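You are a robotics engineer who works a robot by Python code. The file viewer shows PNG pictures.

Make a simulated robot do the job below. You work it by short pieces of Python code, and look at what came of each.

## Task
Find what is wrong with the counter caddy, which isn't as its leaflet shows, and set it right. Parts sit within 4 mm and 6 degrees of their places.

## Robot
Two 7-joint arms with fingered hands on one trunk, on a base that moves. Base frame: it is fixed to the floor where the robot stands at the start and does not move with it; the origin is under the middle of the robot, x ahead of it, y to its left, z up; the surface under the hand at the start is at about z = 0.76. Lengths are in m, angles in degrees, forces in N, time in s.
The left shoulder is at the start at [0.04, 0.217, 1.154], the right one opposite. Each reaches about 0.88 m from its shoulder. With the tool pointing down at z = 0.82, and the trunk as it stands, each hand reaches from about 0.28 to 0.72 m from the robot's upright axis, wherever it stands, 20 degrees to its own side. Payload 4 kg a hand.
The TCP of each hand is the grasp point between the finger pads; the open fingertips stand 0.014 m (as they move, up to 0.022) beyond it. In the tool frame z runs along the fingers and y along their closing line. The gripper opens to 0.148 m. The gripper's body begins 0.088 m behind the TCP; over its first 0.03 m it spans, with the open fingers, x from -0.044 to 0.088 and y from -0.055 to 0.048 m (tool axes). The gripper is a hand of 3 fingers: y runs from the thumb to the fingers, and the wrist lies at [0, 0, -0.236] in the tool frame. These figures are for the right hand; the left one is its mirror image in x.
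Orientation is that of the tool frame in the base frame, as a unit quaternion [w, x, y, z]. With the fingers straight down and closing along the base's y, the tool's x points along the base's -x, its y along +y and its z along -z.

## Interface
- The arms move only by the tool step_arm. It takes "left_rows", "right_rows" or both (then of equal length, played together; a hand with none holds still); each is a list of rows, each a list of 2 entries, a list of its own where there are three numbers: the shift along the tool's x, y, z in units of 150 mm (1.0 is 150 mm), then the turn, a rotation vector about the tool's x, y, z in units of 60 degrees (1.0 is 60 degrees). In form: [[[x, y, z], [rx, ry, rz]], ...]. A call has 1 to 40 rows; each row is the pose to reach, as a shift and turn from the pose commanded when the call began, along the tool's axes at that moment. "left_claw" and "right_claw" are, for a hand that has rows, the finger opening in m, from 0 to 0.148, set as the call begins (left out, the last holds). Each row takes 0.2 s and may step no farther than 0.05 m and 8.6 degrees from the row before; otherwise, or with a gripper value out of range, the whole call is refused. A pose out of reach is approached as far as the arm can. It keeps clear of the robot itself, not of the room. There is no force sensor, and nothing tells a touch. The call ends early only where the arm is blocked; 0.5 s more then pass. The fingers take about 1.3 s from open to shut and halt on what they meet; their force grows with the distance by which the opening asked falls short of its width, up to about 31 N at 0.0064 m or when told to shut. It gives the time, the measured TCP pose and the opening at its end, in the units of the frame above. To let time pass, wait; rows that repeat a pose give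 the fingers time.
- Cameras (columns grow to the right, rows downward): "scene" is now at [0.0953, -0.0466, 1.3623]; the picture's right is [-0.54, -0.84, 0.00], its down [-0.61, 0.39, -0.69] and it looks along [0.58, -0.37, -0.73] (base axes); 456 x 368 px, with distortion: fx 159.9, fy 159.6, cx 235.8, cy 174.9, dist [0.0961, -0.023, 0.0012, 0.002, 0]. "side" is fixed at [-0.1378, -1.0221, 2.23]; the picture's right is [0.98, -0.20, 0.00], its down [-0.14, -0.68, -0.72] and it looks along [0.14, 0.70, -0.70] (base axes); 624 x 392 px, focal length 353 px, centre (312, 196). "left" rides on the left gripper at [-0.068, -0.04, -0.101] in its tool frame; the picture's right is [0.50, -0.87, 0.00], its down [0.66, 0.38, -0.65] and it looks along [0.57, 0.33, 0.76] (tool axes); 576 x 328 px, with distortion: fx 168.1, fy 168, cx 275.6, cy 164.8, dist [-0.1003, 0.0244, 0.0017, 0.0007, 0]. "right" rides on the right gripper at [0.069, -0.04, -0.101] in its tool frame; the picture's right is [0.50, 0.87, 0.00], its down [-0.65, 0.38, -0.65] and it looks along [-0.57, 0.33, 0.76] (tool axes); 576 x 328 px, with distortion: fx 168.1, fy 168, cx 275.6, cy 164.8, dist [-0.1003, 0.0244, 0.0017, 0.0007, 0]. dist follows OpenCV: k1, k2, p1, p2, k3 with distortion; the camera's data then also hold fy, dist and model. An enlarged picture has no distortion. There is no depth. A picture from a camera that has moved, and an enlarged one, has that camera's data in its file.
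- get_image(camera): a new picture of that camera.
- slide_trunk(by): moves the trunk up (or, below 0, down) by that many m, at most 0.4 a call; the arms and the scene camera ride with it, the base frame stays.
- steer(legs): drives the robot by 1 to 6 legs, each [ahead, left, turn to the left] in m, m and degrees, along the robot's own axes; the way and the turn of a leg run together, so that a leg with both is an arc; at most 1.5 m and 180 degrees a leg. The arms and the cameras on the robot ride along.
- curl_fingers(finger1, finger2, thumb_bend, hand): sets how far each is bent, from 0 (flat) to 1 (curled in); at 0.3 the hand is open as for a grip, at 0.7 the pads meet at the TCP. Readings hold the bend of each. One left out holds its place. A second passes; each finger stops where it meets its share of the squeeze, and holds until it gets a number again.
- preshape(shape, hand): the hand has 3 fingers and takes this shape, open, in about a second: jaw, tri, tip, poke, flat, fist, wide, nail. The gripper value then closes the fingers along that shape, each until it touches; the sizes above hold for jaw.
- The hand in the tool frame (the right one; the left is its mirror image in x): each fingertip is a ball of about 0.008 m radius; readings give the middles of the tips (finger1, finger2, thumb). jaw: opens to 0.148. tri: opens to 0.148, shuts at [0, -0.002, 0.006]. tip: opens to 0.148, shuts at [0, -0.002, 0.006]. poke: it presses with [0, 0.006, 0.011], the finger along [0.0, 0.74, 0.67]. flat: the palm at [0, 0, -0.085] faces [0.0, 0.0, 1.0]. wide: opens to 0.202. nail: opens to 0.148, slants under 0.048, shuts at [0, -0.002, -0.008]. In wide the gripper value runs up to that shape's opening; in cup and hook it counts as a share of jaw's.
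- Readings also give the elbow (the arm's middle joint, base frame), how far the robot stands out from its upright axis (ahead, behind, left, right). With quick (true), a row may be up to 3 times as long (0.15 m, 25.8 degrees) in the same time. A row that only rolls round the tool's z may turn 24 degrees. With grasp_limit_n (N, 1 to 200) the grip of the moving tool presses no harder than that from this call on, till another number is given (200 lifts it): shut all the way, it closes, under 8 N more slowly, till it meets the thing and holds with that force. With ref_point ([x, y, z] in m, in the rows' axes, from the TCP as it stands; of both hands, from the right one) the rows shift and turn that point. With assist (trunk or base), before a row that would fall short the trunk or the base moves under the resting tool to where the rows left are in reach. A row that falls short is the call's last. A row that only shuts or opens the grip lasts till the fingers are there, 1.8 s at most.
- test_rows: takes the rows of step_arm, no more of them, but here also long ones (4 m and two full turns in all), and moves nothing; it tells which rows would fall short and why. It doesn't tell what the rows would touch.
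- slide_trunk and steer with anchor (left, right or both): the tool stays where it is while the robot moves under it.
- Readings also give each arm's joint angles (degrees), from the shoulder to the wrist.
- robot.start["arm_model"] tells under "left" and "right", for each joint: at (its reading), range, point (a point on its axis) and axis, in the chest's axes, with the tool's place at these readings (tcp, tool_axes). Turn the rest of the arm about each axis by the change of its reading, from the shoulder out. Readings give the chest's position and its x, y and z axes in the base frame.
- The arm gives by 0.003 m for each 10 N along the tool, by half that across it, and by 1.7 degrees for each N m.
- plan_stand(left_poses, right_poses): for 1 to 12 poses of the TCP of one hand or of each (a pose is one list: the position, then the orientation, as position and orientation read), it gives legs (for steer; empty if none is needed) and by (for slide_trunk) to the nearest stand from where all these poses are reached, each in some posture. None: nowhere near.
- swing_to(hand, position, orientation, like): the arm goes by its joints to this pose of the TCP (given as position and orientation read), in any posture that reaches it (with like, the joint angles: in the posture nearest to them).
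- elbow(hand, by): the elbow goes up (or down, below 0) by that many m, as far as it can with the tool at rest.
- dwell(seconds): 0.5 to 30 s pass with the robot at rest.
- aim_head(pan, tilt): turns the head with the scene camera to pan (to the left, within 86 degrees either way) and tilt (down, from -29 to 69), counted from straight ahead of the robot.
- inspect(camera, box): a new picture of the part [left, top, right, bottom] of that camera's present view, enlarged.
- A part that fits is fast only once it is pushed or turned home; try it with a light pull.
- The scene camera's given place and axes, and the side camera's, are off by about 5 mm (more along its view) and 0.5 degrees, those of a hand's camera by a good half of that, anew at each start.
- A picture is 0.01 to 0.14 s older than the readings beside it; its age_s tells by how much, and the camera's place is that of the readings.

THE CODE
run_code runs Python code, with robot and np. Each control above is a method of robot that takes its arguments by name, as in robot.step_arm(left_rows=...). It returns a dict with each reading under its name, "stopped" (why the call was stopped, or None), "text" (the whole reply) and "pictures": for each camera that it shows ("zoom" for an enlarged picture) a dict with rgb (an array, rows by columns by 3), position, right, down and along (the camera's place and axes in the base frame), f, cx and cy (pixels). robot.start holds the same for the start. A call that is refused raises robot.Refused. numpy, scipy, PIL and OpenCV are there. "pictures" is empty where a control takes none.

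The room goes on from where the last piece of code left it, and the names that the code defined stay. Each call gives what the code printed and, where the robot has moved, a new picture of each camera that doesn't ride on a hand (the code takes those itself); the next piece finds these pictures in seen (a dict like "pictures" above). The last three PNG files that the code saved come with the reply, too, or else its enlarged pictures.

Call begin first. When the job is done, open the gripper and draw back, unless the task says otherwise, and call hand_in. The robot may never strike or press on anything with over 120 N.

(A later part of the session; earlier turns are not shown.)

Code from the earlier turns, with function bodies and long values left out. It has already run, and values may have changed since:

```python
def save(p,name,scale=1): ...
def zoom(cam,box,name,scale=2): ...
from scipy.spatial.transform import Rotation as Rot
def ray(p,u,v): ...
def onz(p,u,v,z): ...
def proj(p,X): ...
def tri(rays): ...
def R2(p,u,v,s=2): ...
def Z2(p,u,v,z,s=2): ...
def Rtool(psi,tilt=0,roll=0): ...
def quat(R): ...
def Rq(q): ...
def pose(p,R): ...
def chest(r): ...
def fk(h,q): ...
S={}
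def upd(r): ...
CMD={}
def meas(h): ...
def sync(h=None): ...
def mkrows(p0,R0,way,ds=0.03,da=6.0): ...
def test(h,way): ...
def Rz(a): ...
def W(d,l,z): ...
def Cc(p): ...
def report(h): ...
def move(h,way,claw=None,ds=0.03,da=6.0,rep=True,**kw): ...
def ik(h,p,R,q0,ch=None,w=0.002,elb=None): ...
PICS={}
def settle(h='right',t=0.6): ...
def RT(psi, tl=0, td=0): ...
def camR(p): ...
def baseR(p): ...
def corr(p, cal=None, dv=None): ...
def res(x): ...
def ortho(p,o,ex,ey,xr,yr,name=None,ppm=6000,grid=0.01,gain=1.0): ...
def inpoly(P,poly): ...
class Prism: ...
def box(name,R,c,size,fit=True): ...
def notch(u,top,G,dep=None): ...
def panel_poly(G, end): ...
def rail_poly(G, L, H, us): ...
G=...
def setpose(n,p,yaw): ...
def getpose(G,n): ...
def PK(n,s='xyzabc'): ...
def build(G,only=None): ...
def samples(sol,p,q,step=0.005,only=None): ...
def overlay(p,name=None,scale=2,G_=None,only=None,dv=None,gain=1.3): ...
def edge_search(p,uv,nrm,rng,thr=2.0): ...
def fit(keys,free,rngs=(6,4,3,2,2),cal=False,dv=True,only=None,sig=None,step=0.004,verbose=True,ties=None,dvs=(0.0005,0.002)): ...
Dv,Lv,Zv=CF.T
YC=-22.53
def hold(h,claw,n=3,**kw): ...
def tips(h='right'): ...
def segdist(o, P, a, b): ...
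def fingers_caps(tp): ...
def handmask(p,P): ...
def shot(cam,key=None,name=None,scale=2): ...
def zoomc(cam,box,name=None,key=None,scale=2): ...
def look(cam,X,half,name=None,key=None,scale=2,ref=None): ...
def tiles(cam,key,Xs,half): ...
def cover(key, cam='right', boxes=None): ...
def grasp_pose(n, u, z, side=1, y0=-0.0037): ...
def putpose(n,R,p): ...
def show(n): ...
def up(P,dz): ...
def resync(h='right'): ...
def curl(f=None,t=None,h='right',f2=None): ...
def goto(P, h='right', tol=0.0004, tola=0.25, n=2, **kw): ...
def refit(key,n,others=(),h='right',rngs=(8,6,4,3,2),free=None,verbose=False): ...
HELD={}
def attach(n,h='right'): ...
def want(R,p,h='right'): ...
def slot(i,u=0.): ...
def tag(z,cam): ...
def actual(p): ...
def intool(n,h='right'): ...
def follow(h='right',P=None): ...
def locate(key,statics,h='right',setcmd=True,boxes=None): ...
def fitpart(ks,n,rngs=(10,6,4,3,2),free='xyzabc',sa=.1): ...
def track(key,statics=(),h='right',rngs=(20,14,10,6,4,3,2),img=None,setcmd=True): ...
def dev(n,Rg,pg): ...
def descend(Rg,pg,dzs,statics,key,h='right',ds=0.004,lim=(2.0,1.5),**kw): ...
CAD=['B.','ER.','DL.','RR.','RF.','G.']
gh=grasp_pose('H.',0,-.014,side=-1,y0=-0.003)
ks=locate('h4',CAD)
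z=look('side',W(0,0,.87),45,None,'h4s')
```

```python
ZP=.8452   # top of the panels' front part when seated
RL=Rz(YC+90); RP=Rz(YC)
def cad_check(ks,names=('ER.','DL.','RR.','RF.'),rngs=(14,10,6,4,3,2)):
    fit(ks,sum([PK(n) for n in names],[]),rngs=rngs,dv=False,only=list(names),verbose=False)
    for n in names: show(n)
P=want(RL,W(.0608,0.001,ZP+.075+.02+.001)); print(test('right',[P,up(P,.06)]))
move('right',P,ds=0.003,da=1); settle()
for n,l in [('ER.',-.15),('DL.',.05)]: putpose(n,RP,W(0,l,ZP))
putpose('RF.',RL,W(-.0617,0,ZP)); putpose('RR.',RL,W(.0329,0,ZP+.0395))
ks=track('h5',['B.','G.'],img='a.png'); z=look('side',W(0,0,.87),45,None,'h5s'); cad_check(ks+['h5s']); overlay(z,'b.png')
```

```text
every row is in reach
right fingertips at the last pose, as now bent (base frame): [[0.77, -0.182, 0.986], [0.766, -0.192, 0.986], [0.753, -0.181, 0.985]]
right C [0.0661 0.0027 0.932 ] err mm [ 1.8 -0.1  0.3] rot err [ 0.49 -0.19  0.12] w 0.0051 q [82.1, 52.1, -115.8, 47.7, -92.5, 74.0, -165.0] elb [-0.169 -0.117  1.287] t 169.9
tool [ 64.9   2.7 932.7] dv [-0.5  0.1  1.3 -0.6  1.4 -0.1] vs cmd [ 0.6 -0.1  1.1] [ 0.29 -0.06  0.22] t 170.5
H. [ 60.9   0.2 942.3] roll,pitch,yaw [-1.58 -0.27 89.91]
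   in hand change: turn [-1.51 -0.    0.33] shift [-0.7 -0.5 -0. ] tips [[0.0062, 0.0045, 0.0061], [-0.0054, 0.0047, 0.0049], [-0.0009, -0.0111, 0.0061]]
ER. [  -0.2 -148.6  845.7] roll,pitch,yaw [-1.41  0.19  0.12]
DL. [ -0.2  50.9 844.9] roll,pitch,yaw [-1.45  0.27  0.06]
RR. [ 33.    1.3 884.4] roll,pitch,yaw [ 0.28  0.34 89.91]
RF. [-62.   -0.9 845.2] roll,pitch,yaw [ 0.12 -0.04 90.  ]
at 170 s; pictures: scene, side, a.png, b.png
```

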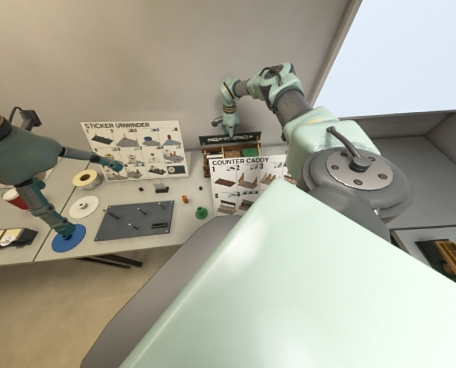

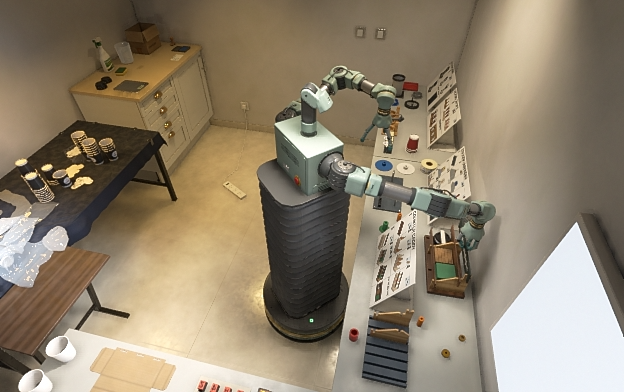

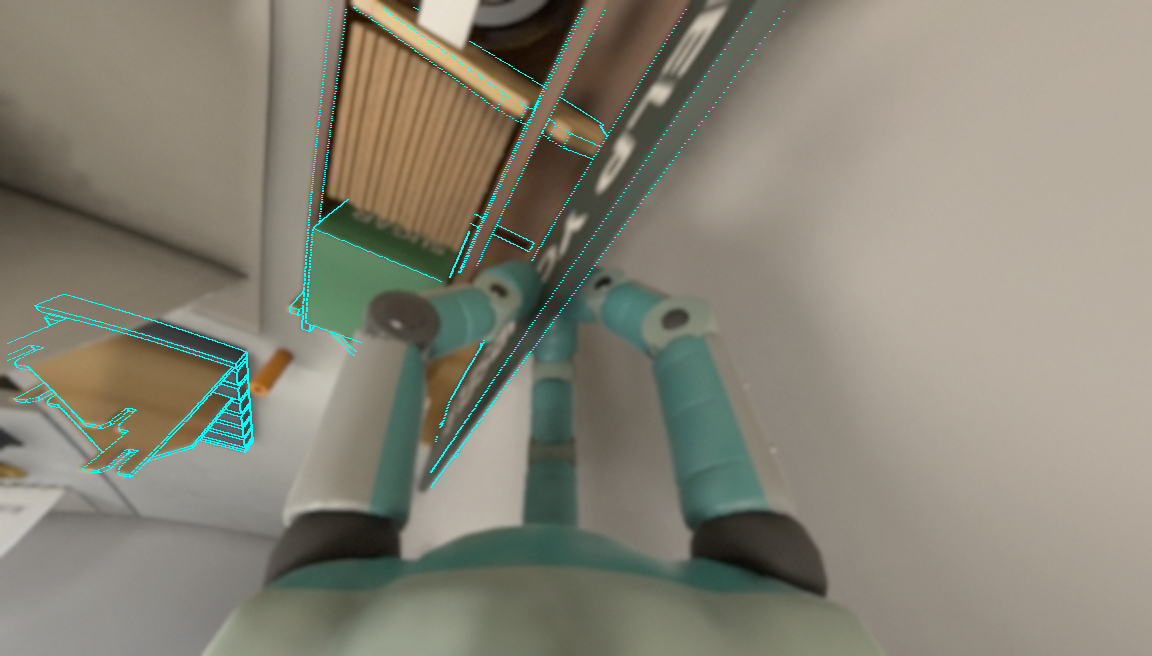

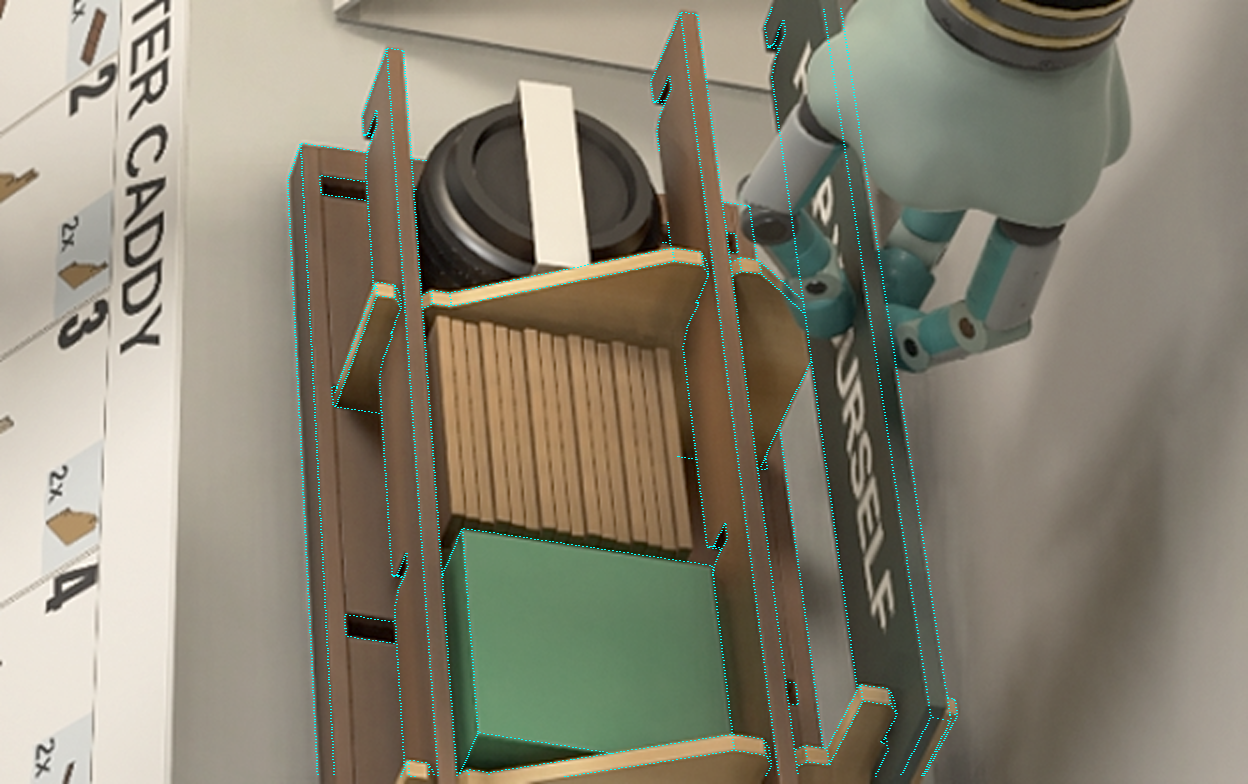

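```python
P=(CMD['right'][0]-Lv*.002+[0,0,.016],CMD['right'][1])
move('right',P,ds=0.004); settle()
ks=track('h6',['B.','G.']); z=look('side',W(0,0,.87),45,None,'h6s'); cad_check(ks+['h6s']); overlay(z,'a.png')
if abs(getpose(G,'ER.')[1][2]-ZP)<.002:
    move('right',up(CMD['right'],.04),ds=0.005); settle()
    ks=track('h7',['B.','G.']); z=look('side',W(0,0,.89),50,None,'h7s'); cad_check(ks+['h7s']); overlay(z,'b.png')
```

```text
right C [0.064  0.0012 0.9464] err mm [-0.9  0.6 -2.3] rot err [ 0.05 -0.15 -0.01] w 0.0051 q [84.5, 53.4, -116.5, 50.2, -93.8, 75.5, -164.4] elb [-0.169 -0.127  1.297] t 171.8
tool [ 64.5   0.8 948.4] dv [-0.2 -0.2  1.7 -1.3  0.4 -0.5] vs cmd [-0.4  0.1 -0.3] [-0.03 -0.15 -0.01] t 172.4
H. [ 61.    0.5 956.5] roll,pitch,yaw [-0.55 -3.14 91.13]
   in hand change: turn [ 1.21  2.89 -1.24] shift [2.2 0.5 1.4] tips [[0.0062, 0.0045, 0.0061], [-0.0054, 0.0047, 0.0049], [-0.0009, -0.0111, 0.0061]]
ER. [  -0.2 -150.1  845.6] roll,pitch,yaw [-1.13  0.25 -0.22]
DL. [ -0.1  49.7 845. ] roll,pitch,yaw [-0.52  0.28  0.02]
RR. [ 32.9  -0.2 884.6] roll,pitch,yaw [ 0.13  0.44 89.87]
RF. [-62.   -1.7 845. ] roll,pitch,yaw [ 0.06 -0.01 90.  ]
right C [0.0641 0.001  0.9887] err mm [-0.4  0.2  0.3] rot err [0.14 0.09 0.01] w 0.0051 q [90.7, 55.7, -118.1, 54.6, -96.7, 80.1, -163.8] elb [-0.168 -0.136  1.324] t 174.5
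tool [ 64.3   0.3 989.3] dv [-0.3 -0.2  0.8 -0.5  0.1 -0.4] vs cmd [-0.2 -0.5  0.9] [ 0.05  0.02 -0.03] t 175.1
H. [ 60.5  -1.6 998. ] roll,pitch,yaw [-1.79 -0.2  89.89]
   in hand change: turn [-1.3  -2.98  1.23] shift [-1.6 -0.2 -0.6] tips [[0.0062, 0.0045, 0.0061], [-0.0054, 0.0047, 0.0049], [-0.0009, -0.0111, 0.0061]]
ER. [  -0.3 -151.1  845.6] roll,pitch,yaw [-0.67  0.27 -0.4 ]
DL. [ -0.1  49.  845. ] roll,pitch,yaw [ 0.1   0.27 -0.01]
RR. [ 32.7  -1.7 885.3] roll,pitch,yaw [ 0.04  0.4  89.88]
RF. [-62.   -2.3 845.1] roll,pitch,yaw [ 0.18 -0.03 89.99]
at 175 s; pictures: scene, side, a.png, b.png
```

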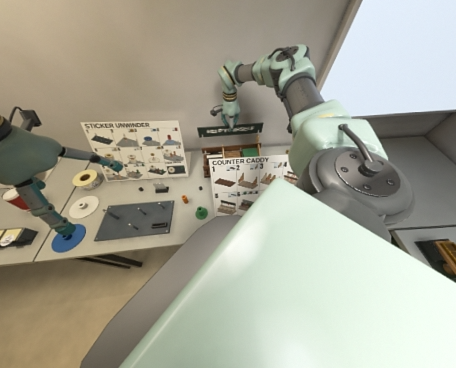

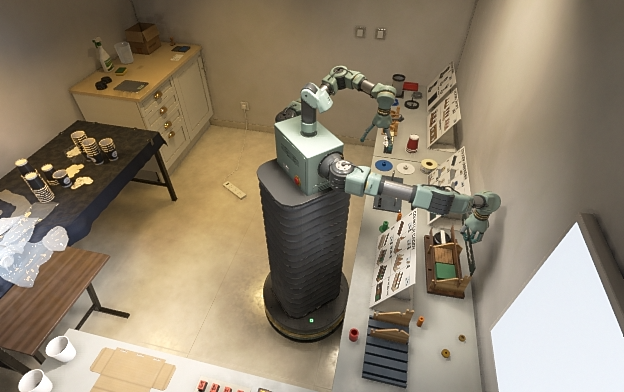

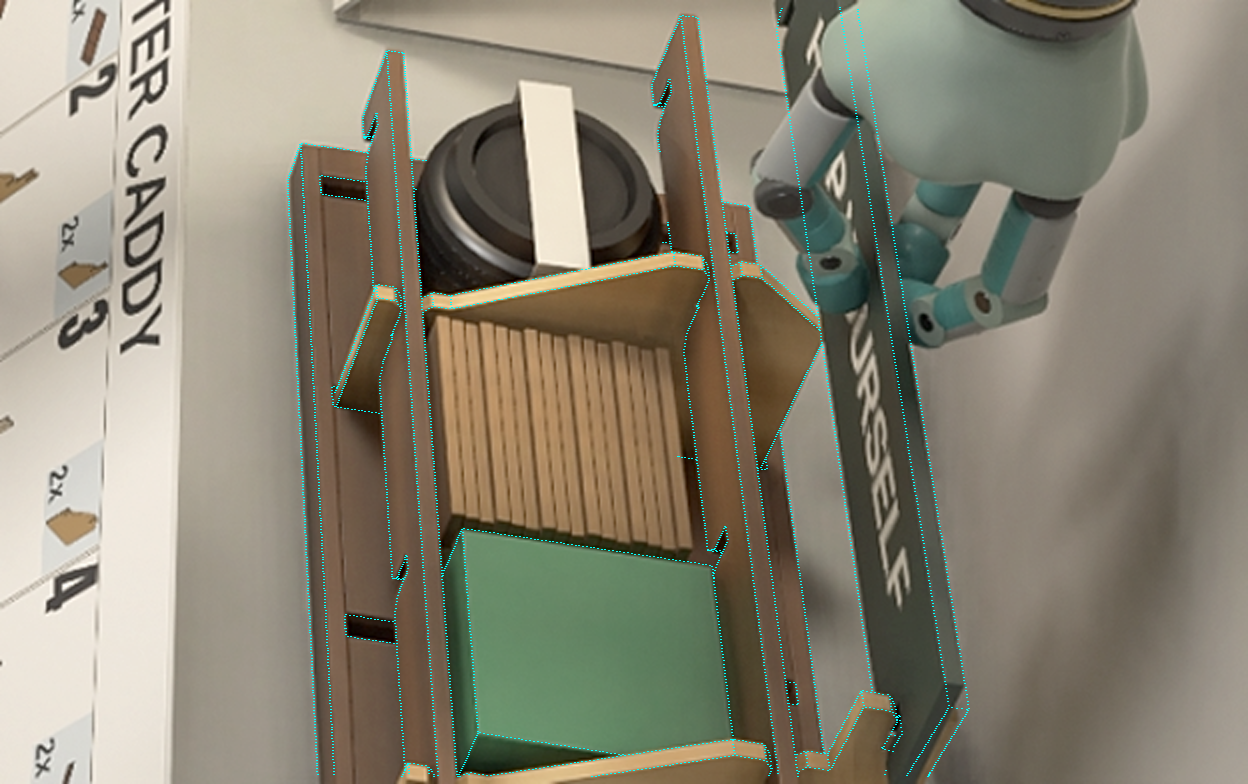

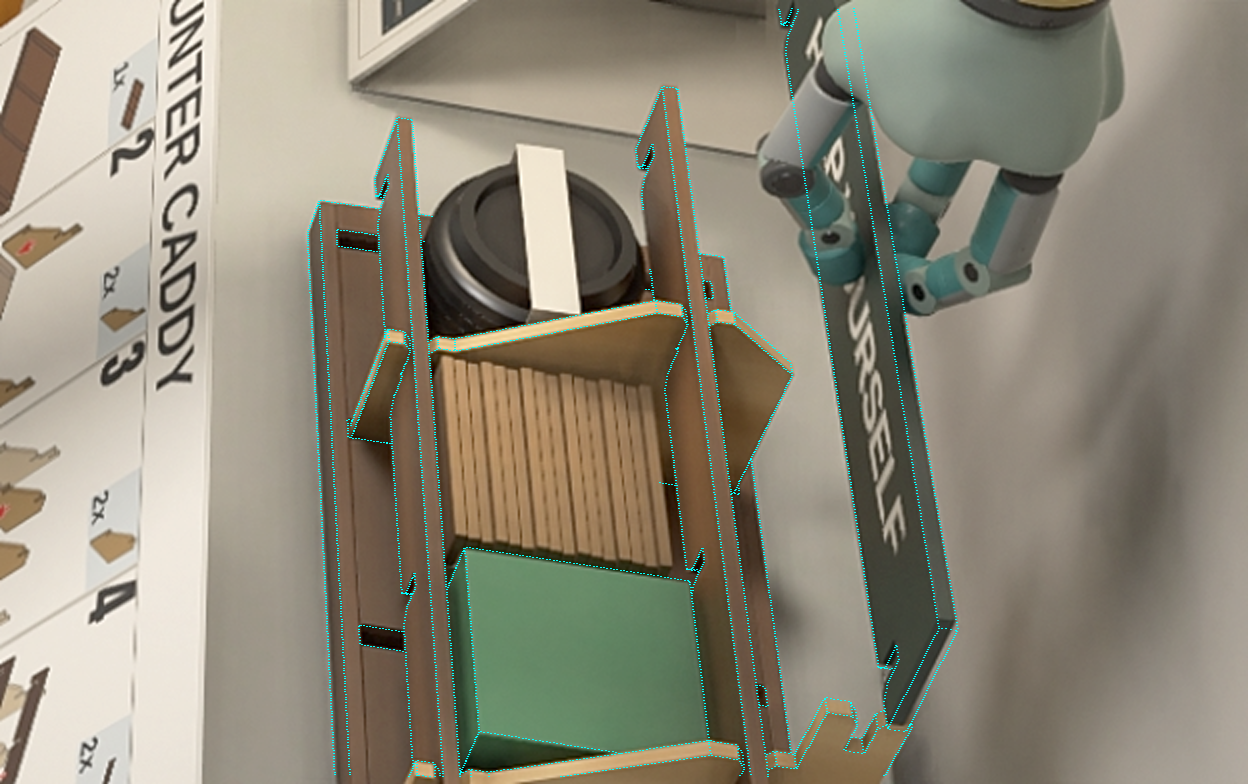

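```python
def smove(h,way,**kw):
    if isinstance(way,tuple): way=[way]
    p0,R0=CMD[h]; rows=mkrows(p0,R0,way,0.05,10)
    if len(rows)>40: rows=mkrows(p0,R0,way,0.1,20)
    t=robot.test_rows(**{h+'_rows':rows})['text']
    if not t.startswith('every row'): print('NOT MOVED:',t); raise RuntimeError('reach')
    return move(h,way,**kw)
Rk7,pk7=slot(7); pg=pk7+[0,0,-.018+G['hH']]
way=[(W(0.055,0,1.05),Rtool(247.5)),(W(0.0,0,1.13),Rtool(243)),(W(-.12,-.22,1.13),Rtool(200)),(W(-.24,-.56,1.12),Rtool(156)),want(Rk7,pg+[0,0,.12])]
print(test('right',way+[want(Rk7,pg)]))
smove('right',way,ds=0.02,da=4); settle()
ks=track('h8',['K.','EL.','DR.'],img='a.png')
```

```text
every row is in reach
right fingertips at the last pose, as now bent (base frame): [[0.242, -0.613, 0.813], [0.232, -0.608, 0.813], [0.243, -0.596, 0.812]]
right C [-0.2594 -0.5873  0.938 ] err mm [ 0.5 -0.2 -1. ] rot err [-0.33 -0.17  0.04] w 0.0047 q [114.0, 132.5, -109.2, 56.8, -132.2, 97.6, -146.6] elb [-0.483 -0.43   1.232] t 186.9
tool [-259.  -587.   939.1] dv [0.5 0.  0.4 0.9 0.8 2. ] vs cmd [0.9 0.  0.1] [-0.36 -0.04  0.18] t 187.5
H. [-260.4 -583.7  945.5] roll,pitch,yaw [-1.61 -0.26 -2.58]
   in hand change: turn [-1.24  0.22  0.36] shift [0.4 0.2 2.3] tips [[0.0049, 0.0051, 0.0042], [-0.0054, 0.0047, 0.0049], [0.0004, -0.0119, 0.0058]]
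at 187 s; pictures: scene, side, a.png
```

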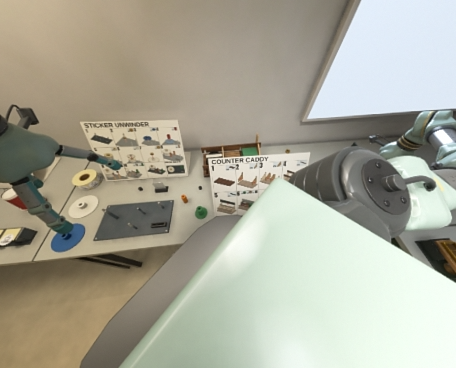

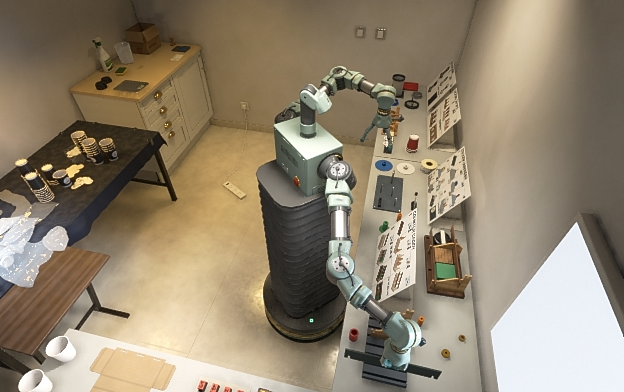

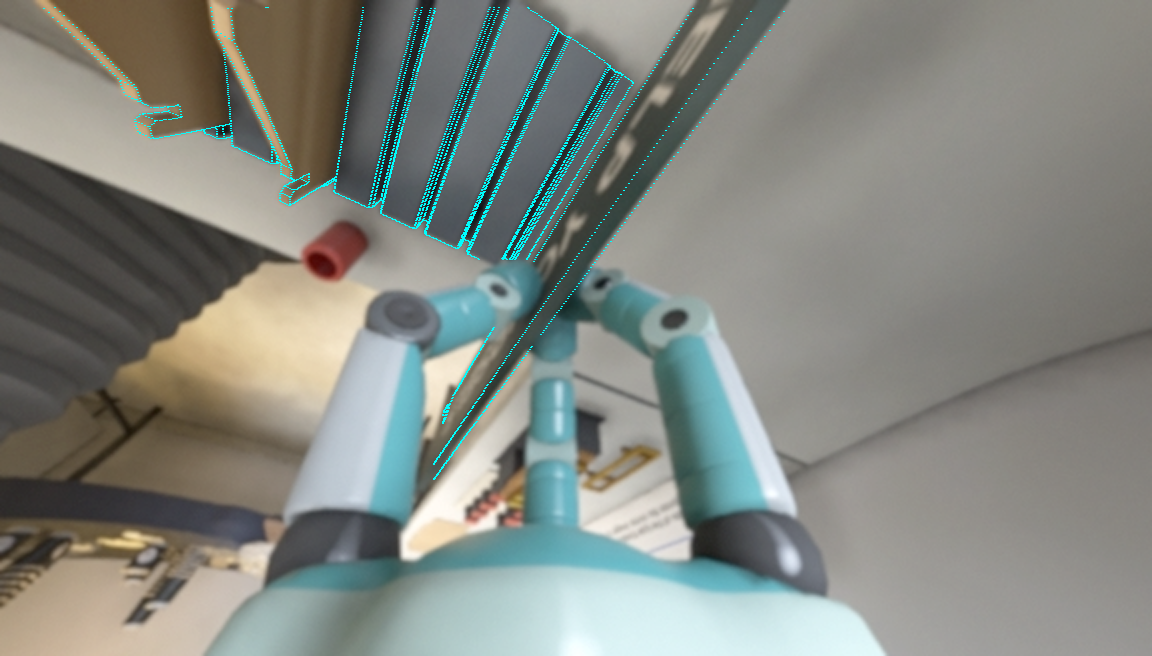

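```python
def sideview(key,X,statics,half=45):
    z=look('side',X,half,None,key)
    if statics: fit([key],[],rngs=(6,4,3,2),dv=True,only=list(statics),verbose=False,dvs=(0.003,0.001))
    return key
def track(key,statics=(),h='right',rngs=(16,10,6,4,3,2),img=None,setcmd=True,side=None,sp=0.005,simg=None):
    ks=locate(key,statics,h,setcmd); follow(h); n,Ro,po=HELD[h]
    if side is not None: ks=ks+[sideview(key+'s',side[0],statics,side[1])]
    sig={k:.05 for k in PK(n,'abc')}; sig.update({k:sp for k in PK(n,'xyz')})
    fit(ks,PK(n),rngs=rngs,dv=False,only=[n],verbose=False,sig=sig); show(n)
    attach(n,h); _,R1,p1=HELD[h]
    print('   in hand: turn',np.degrees(Rot.from_matrix(R1@Ro.T).as_rotvec()).round(2),'shift',((p1-po)*1000).round(1),'now',(p1*1000).round(1))
    if img: overlay(PICS[key],img,2)
    if simg: overlay(PICS[key+'s'],simg,2)
    return ks
KS=['K.','EL.','DR.']
move('right',want(Rk7,pg+[0,0,.035]),ds=0.012); settle()
ks=track('h9',KS,img='a.png',side=(pg,62),simg='b.png'); dev('H.',Rk7,pg+[0,0,.035]); overlay(PICS['h9_1'],'c.png')
```

```text
right C [-0.2599 -0.5848  0.8556] err mm [ 0.4  1.9 -0.7] rot err [-0.03  0.07 -0.2 ] w 0.0047 q [128.0, 130.1, -119.8, 39.9, -131.2, 89.5, -152.9] elb [-0.45  -0.408  1.186] t 189.3
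tool [-260.4 -585.5  856.6] dv [ 0.1 -0.3  0.6  0.5  1.5  1.1] vs cmd [-0.2  1.2  0.3] [ 0.01  0.11 -0.2 ] t 189.9
H. [-258.7 -581.   867.3] roll,pitch,yaw [-0.72  0.57 -2.76]
   in hand: turn [-0.72 -0.46  0.17] shift [ 2.9 -1.6 -4.2] now [  1.3  -5.  -10.6]
   off target [2.8 2.6 4.5] [-0.72  0.58 -0.33]
at 190 s; pictures: scene, side, a.png, b.png, c.png
```

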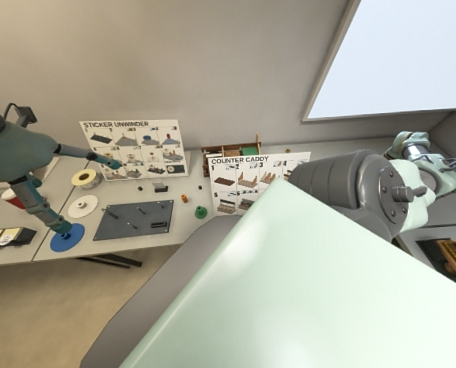

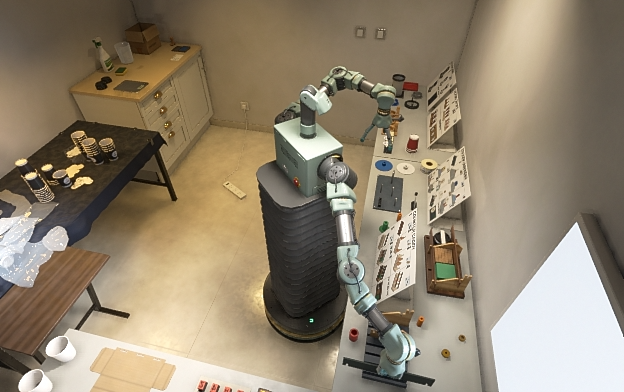

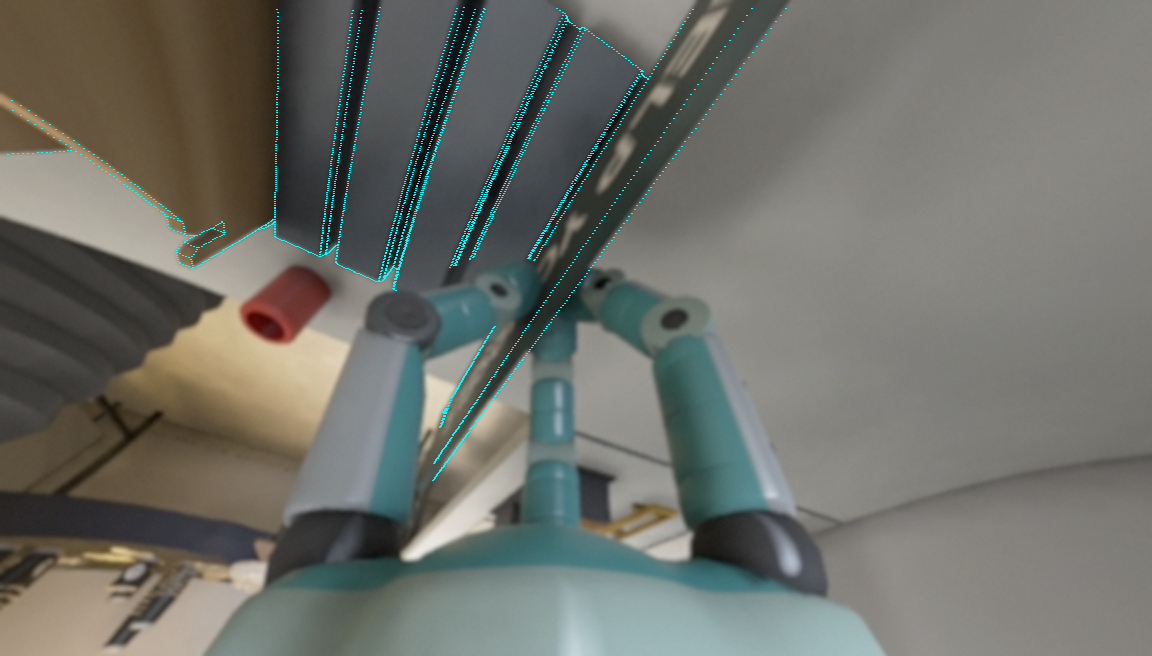

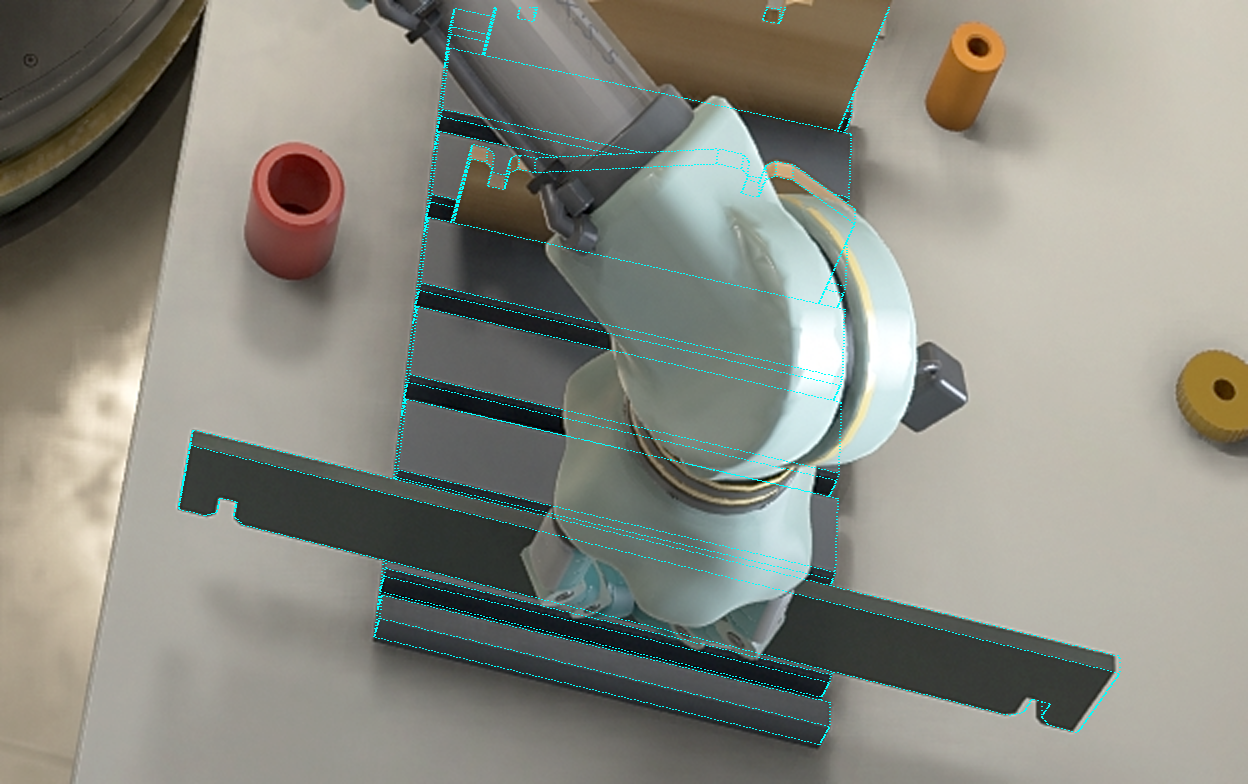

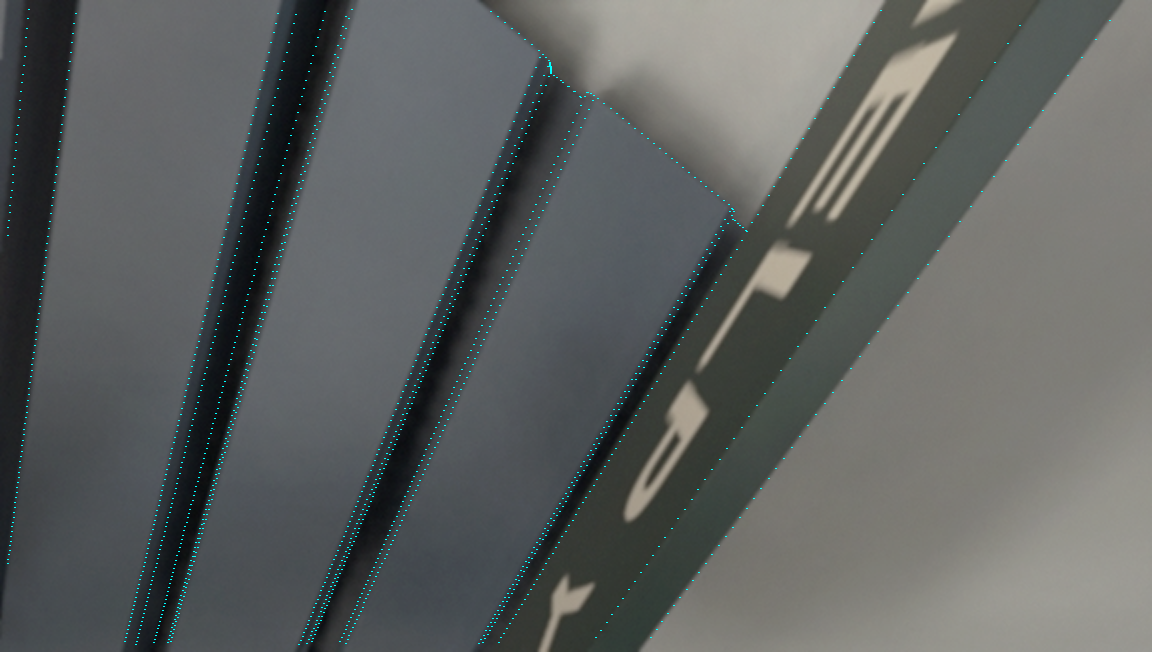

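```python
G['ht']=G['rt']=G['t']=.00605; G['hH']=.060
ok=descend(Rk7,pg,[.023,.012,.003],KS,'h10',side=(pg,62),lim=(2.5,1.5))
overlay(PICS['h10_1'],'a.png'); overlay(PICS['h10s'],'b.png')
```

```text
tool [-263.4 -588.9  839.6] dv [ 0.3 -0.4  1.3  0.6  1.   0.4] vs cmd [-0.1 -1.  -0.4] [0.35 0.23 0.06] t 191.8
H. [-261.5 -584.5  850.6] roll,pitch,yaw [ 0.18  0.24 -2.35]
   in hand: turn [-0.16  0.01 -0.01] shift [ 0.3 -0.2 -0.1] now [  1.6  -5.2 -10.7]
   off target [ 0.2 -0.9 -0.2] [0.18 0.24 0.07]
tool [-263.  -588.2  828.9] dv [ 0.5  0.1  0.8  1.1  1.  -0.2] vs cmd [ 0.5 -0.1  0. ] [ 0.14 -0.2   0.05] t 193.3
H. [-261.2 -583.6  840. ] roll,pitch,yaw [ 0.03 -0.25 -2.36]
   in hand: turn [-0.12  0.05 -0.02] shift [-0.  -0.1 -0.2] now [  1.6  -5.3 -10.9]
   off target [ 0.4 -0.1  0.2] [ 0.03 -0.25  0.06]
tool [-262.8 -588.2  819.1] dv [ 0.  -0.1  0.9  1.5  1.4  0.5] vs cmd [ 0.7 -0.2 -0.6] [-0.5  -0.01  0.07] t 194.8
H. [-263.1 -583.6  830. ] roll,pitch,yaw [-0.4  -0.02 -2.36]
   in hand: turn [ 0.11 -0.01  0.01] shift [-2.2  0.1  0.2] now [ -0.6  -5.2 -10.7]
   off target [-1.5 -0.1 -0.8] [-0.4  -0.02  0.06]
at 195 s; pictures: scene, side, a.png, b.png
```

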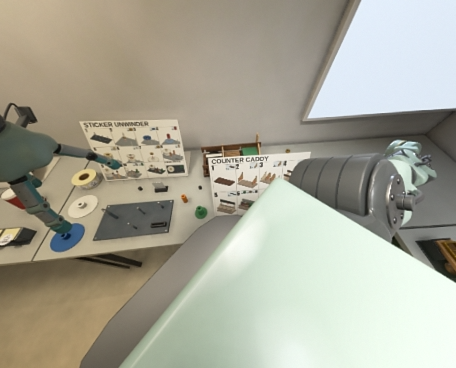

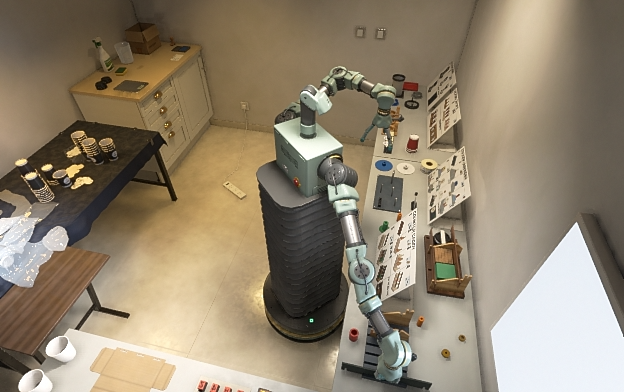

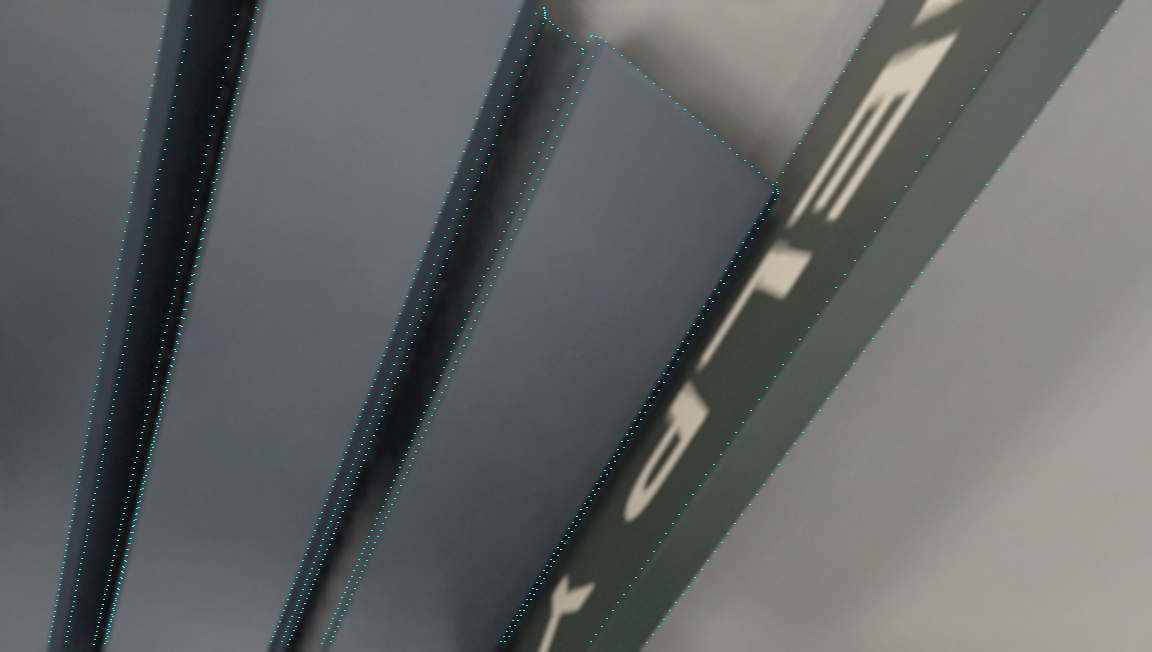

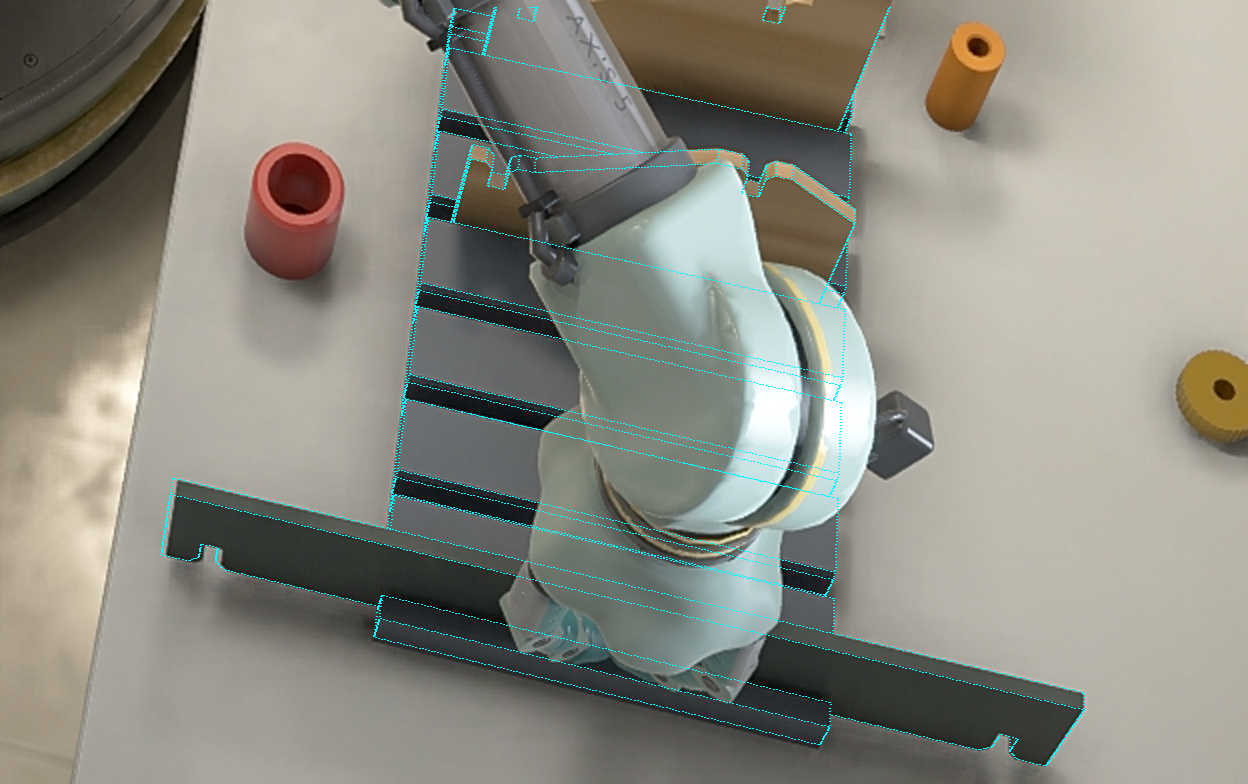

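```python
move('right',want(Rk7,pg),ds=0.003); settle()
hold('right',0.035,n=3); HELD.pop('right')
kA=locate('h11',KS); fitpart(kA,'H.')
move('right',up(CMD['right'],.10),ds=0.015); settle()
kB=locate('h12',KS); fitpart(kB,'H.')
move('right',(W(-.22,-.5,.98),Rtool(120))); settle()
kC=locate('h13',KS); kS=sideview('h13s',pg,KS,62)
fit(kA+kB+kC+[kS],PK('H.')+['hL','hH','ht'],rngs=(8,5,3,2),dv=False,only=['H.']); show('H.')
overlay(PICS['h13'],'a.png'); overlay(PICS[kS],'b.png')
```

```text
right C [-0.2619 -0.5892  0.8145] err mm [-0.6 -1.1 -2.3] rot err [ 0.15 -0.12  0.  ] w 0.0047 q [142.5, 124.3, -125.8, 14.9, -129.9, 83.0, -166.4] elb [-0.389 -0.382  1.17 ] t 195.5
tool [-260.9 -587.9  817.3] dv [ 0.2 -0.9  0.6  0.   1.7 -1.3] vs cmd [0.5 0.2 0.5] [ 0.11 -0.03  0.02] t 198.4
H. [-265.3 -584.3  822.4] roll,pitch,yaw [ 0.6  -0.03 -2.43]
right C [-0.2622 -0.5865  0.9181] err mm [-1.3  1.4  0.8] rot err [ 0.04 -0.09  0.1 ] w 0.0357 q [116.9, 131.7, -111.3, 51.0, -130.1, 96.8, -151.1] elb [-0.475 -0.426  1.216] t 200.3
tool [-262.6 -586.4  917.7] dv [ 0.2 -0.1  0.2  0.2  1.5  0.5] vs cmd [-1.7  1.6  0.4] [-0.    0.01  0.11] t 200.9
H. [-265.8 -583.7  820.7] roll,pitch,yaw [ 0.15 -0.9  -2.22]
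right C [-0.2194 -0.5003  0.9796] err mm [ 0.6 -0.3 -0.4] rot err [ 0.11 -0.01 -0.51] w 0.0357 q [111.2, 133.8, -105.6, 80.8, -137.8, 106.1, -93.8] elb [-0.495 -0.429  1.236] t 202.7
tool [-219.7 -501.6  979.7] dv [-0.1 -0.3  0.6  0.5  0.6  0.3] vs cmd [ 0.3 -1.6 -0.3] [ 0.17  0.06 -0.36] t 203.3
n 758 median px 0.22
{'H.x': np.float64(238.73), 'H.y': np.float64(-601.61), 'H.z': np.float64(827.5), 'H.a': np.float64(-0.12), 'H.b': np.float64(-0.07), 'H.c': np.float64(-24.92), 'hL': np.float64(333.41), 'hH': np.float64(61.76), 'ht': np.float64(5.61)}
H. [-260.5 -583.   827.5] roll,pitch,yaw [-0.12 -0.07 -2.39]
at 203 s; pictures: scene, side, a.png, b.png
```

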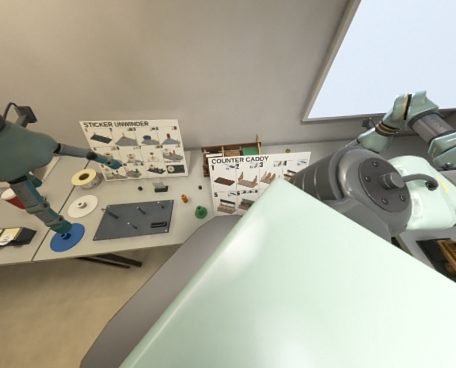

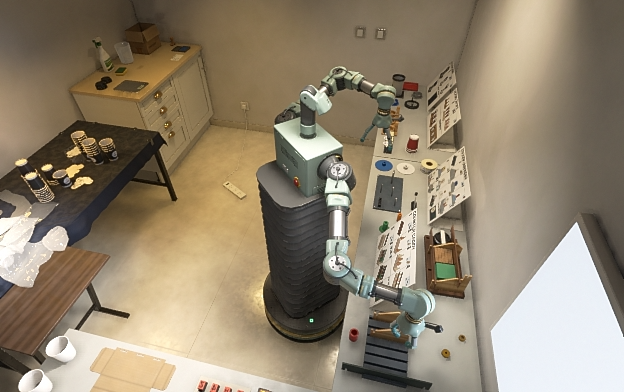

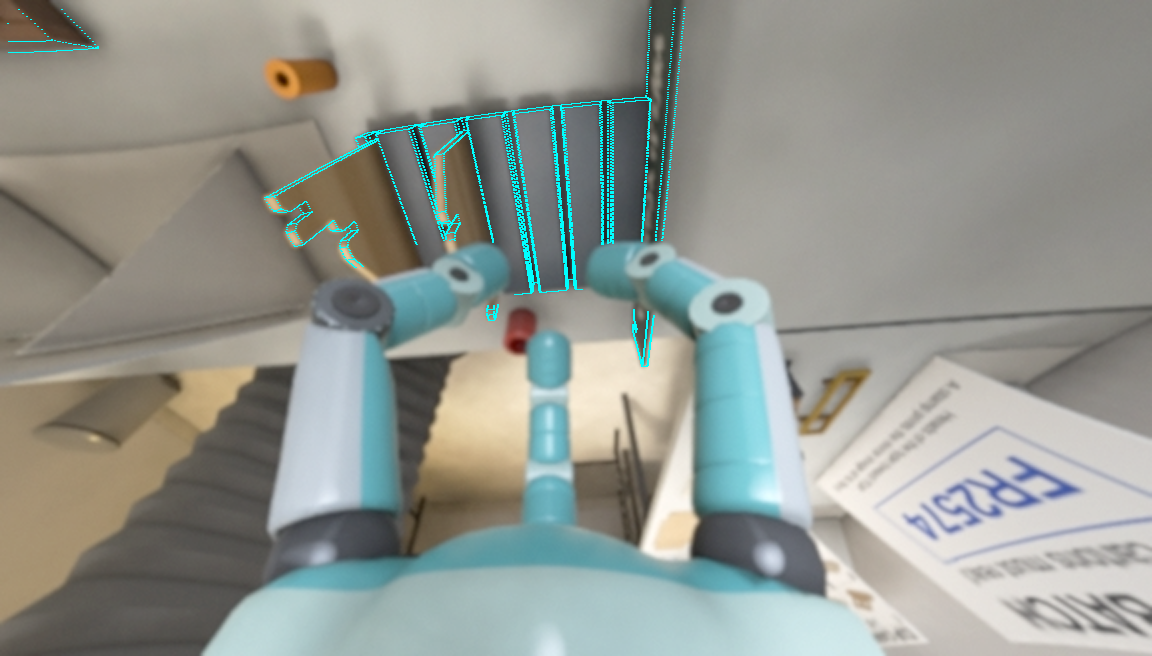

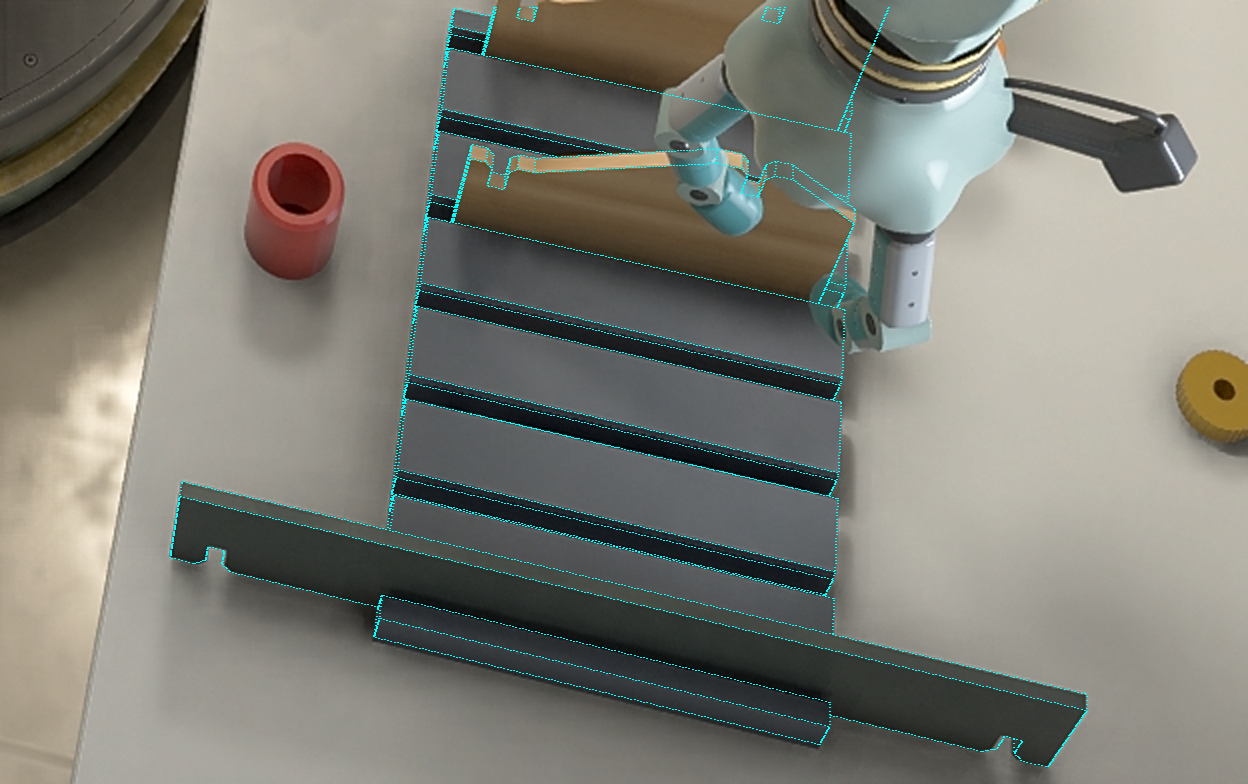

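```python
G['hL']=.334; G['hH']=.0605; G['ht']=.0057
smove('right',[(W(-.22,-.48,1.20),Rtool(150))])
r=upd(robot.slide_trunk(by=-0.08)); settle(); sync(); report('right'); print(S['chest position'],S['left_position'])
gr=grasp_pose('RR.',0,-.009,side=-1,y0=-0.0035)
gr=(gr[0],Rtool(YC+270))
way=[(W(-.12,-.3,1.12),Rtool(175)),(W(-.02,-.08,1.10),Rtool(215)),(W(0.02,0,1.0),Rtool(240)),up(gr,.05)]
print(test('right',way+[gr]))
```

```text
right C [-0.2197 -0.4783  1.2004] err mm [0.3 1.7 0.4] rot err [-0.1  -0.13  0.09] w 0.0357 q [76.3, 133.1, -71.4, 86.7, -123.6, 122.4, -126.6] elb [-0.498 -0.437  1.39 ] t 206.1
right C [-0.2217 -0.4793  1.1199] err mm [0. 0. 0.] rot err [0. 0. 0.] w 0.0357 q [77.7, 132.9, -71.6, 87.0, -125.3, 123.6, -127.0] elb [-0.498 -0.441  1.307] t 208.3
[0.0752, 0.1534, 1.2482] [0.4879, 0.3329, 1.1284]
every row is in reach
right fingertips at the last pose, as now bent (base frame): [[0.757, -0.163, 0.876], [0.74, -0.204, 0.876], [0.713, -0.169, 0.876]]
at 208 s; pictures: scene, side
```

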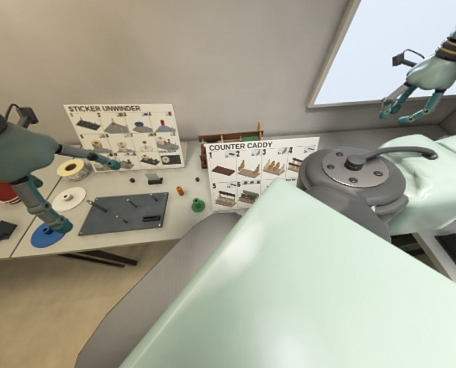

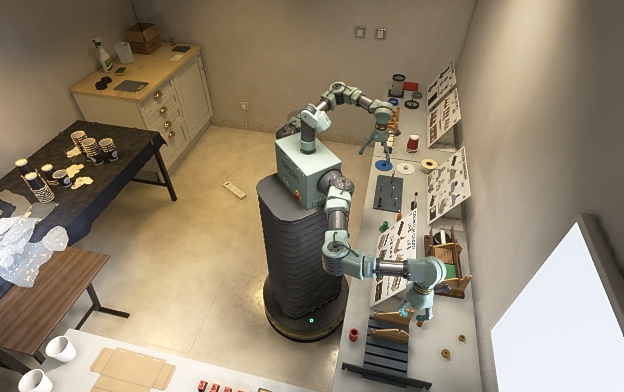

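```python
smove('right',way[:2],ds=0.025,da=5)
if S['right_elbow'][2]<1.3:
    upd(robot.elbow(hand='right',by=0.05)); settle(); sync('right'); report('right')
smove('right',way[2:],ds=0.02,da=5); settle()
CAD=['B.','ER.','DL.','RF.','G.']
ks=locate('a1',CAD); fitpart(ks,'RR.'); overlay(PICS['a1'],'a.png')
```

```text
right C [-0.0189 -0.079   1.0994] err mm [ 1.1  1.  -0.6] rot err [-0.   -0.   -0.31] w 0.0357 q [73.3, 76.4, -52.3, 87.0, -152.7, 144.1, -153.6] elb [-0.21  -0.264  1.241] t 212.7
right C [-0.0189 -0.0792  1.0996] err mm [0. 0. 0.] rot err [0. 0. 0.] w 0.0357 q [108.6, 78.7, -98.3, 87.2, -130.5, 124.3, -140.0] elb [-0.22  -0.275  1.286] t 215.2
right C [ 0.0355 -0.0033  0.9317] err mm [-0.7 -1.6 -0.6] rot err [0.16 0.03 0.1 ] w 0.0357 q [83.3, 62.9, -96.9, 67.0, -115.1, 91.5, -160.5] elb [-0.177 -0.181  1.238] t 218.4
tool [ 35.4  -3.1 933. ] dv [-0.2 -0.6  0.4 -2.4  1.5 -1. ] vs cmd [-0.8 -1.4  0.6] [-0.11  0.03  0.01] t 219.0
RR. [ 33.   -0.8 884.4] roll,pitch,yaw [ 0.24  0.42 89.89]
at 219 s; pictures: scene, side, a.png
```

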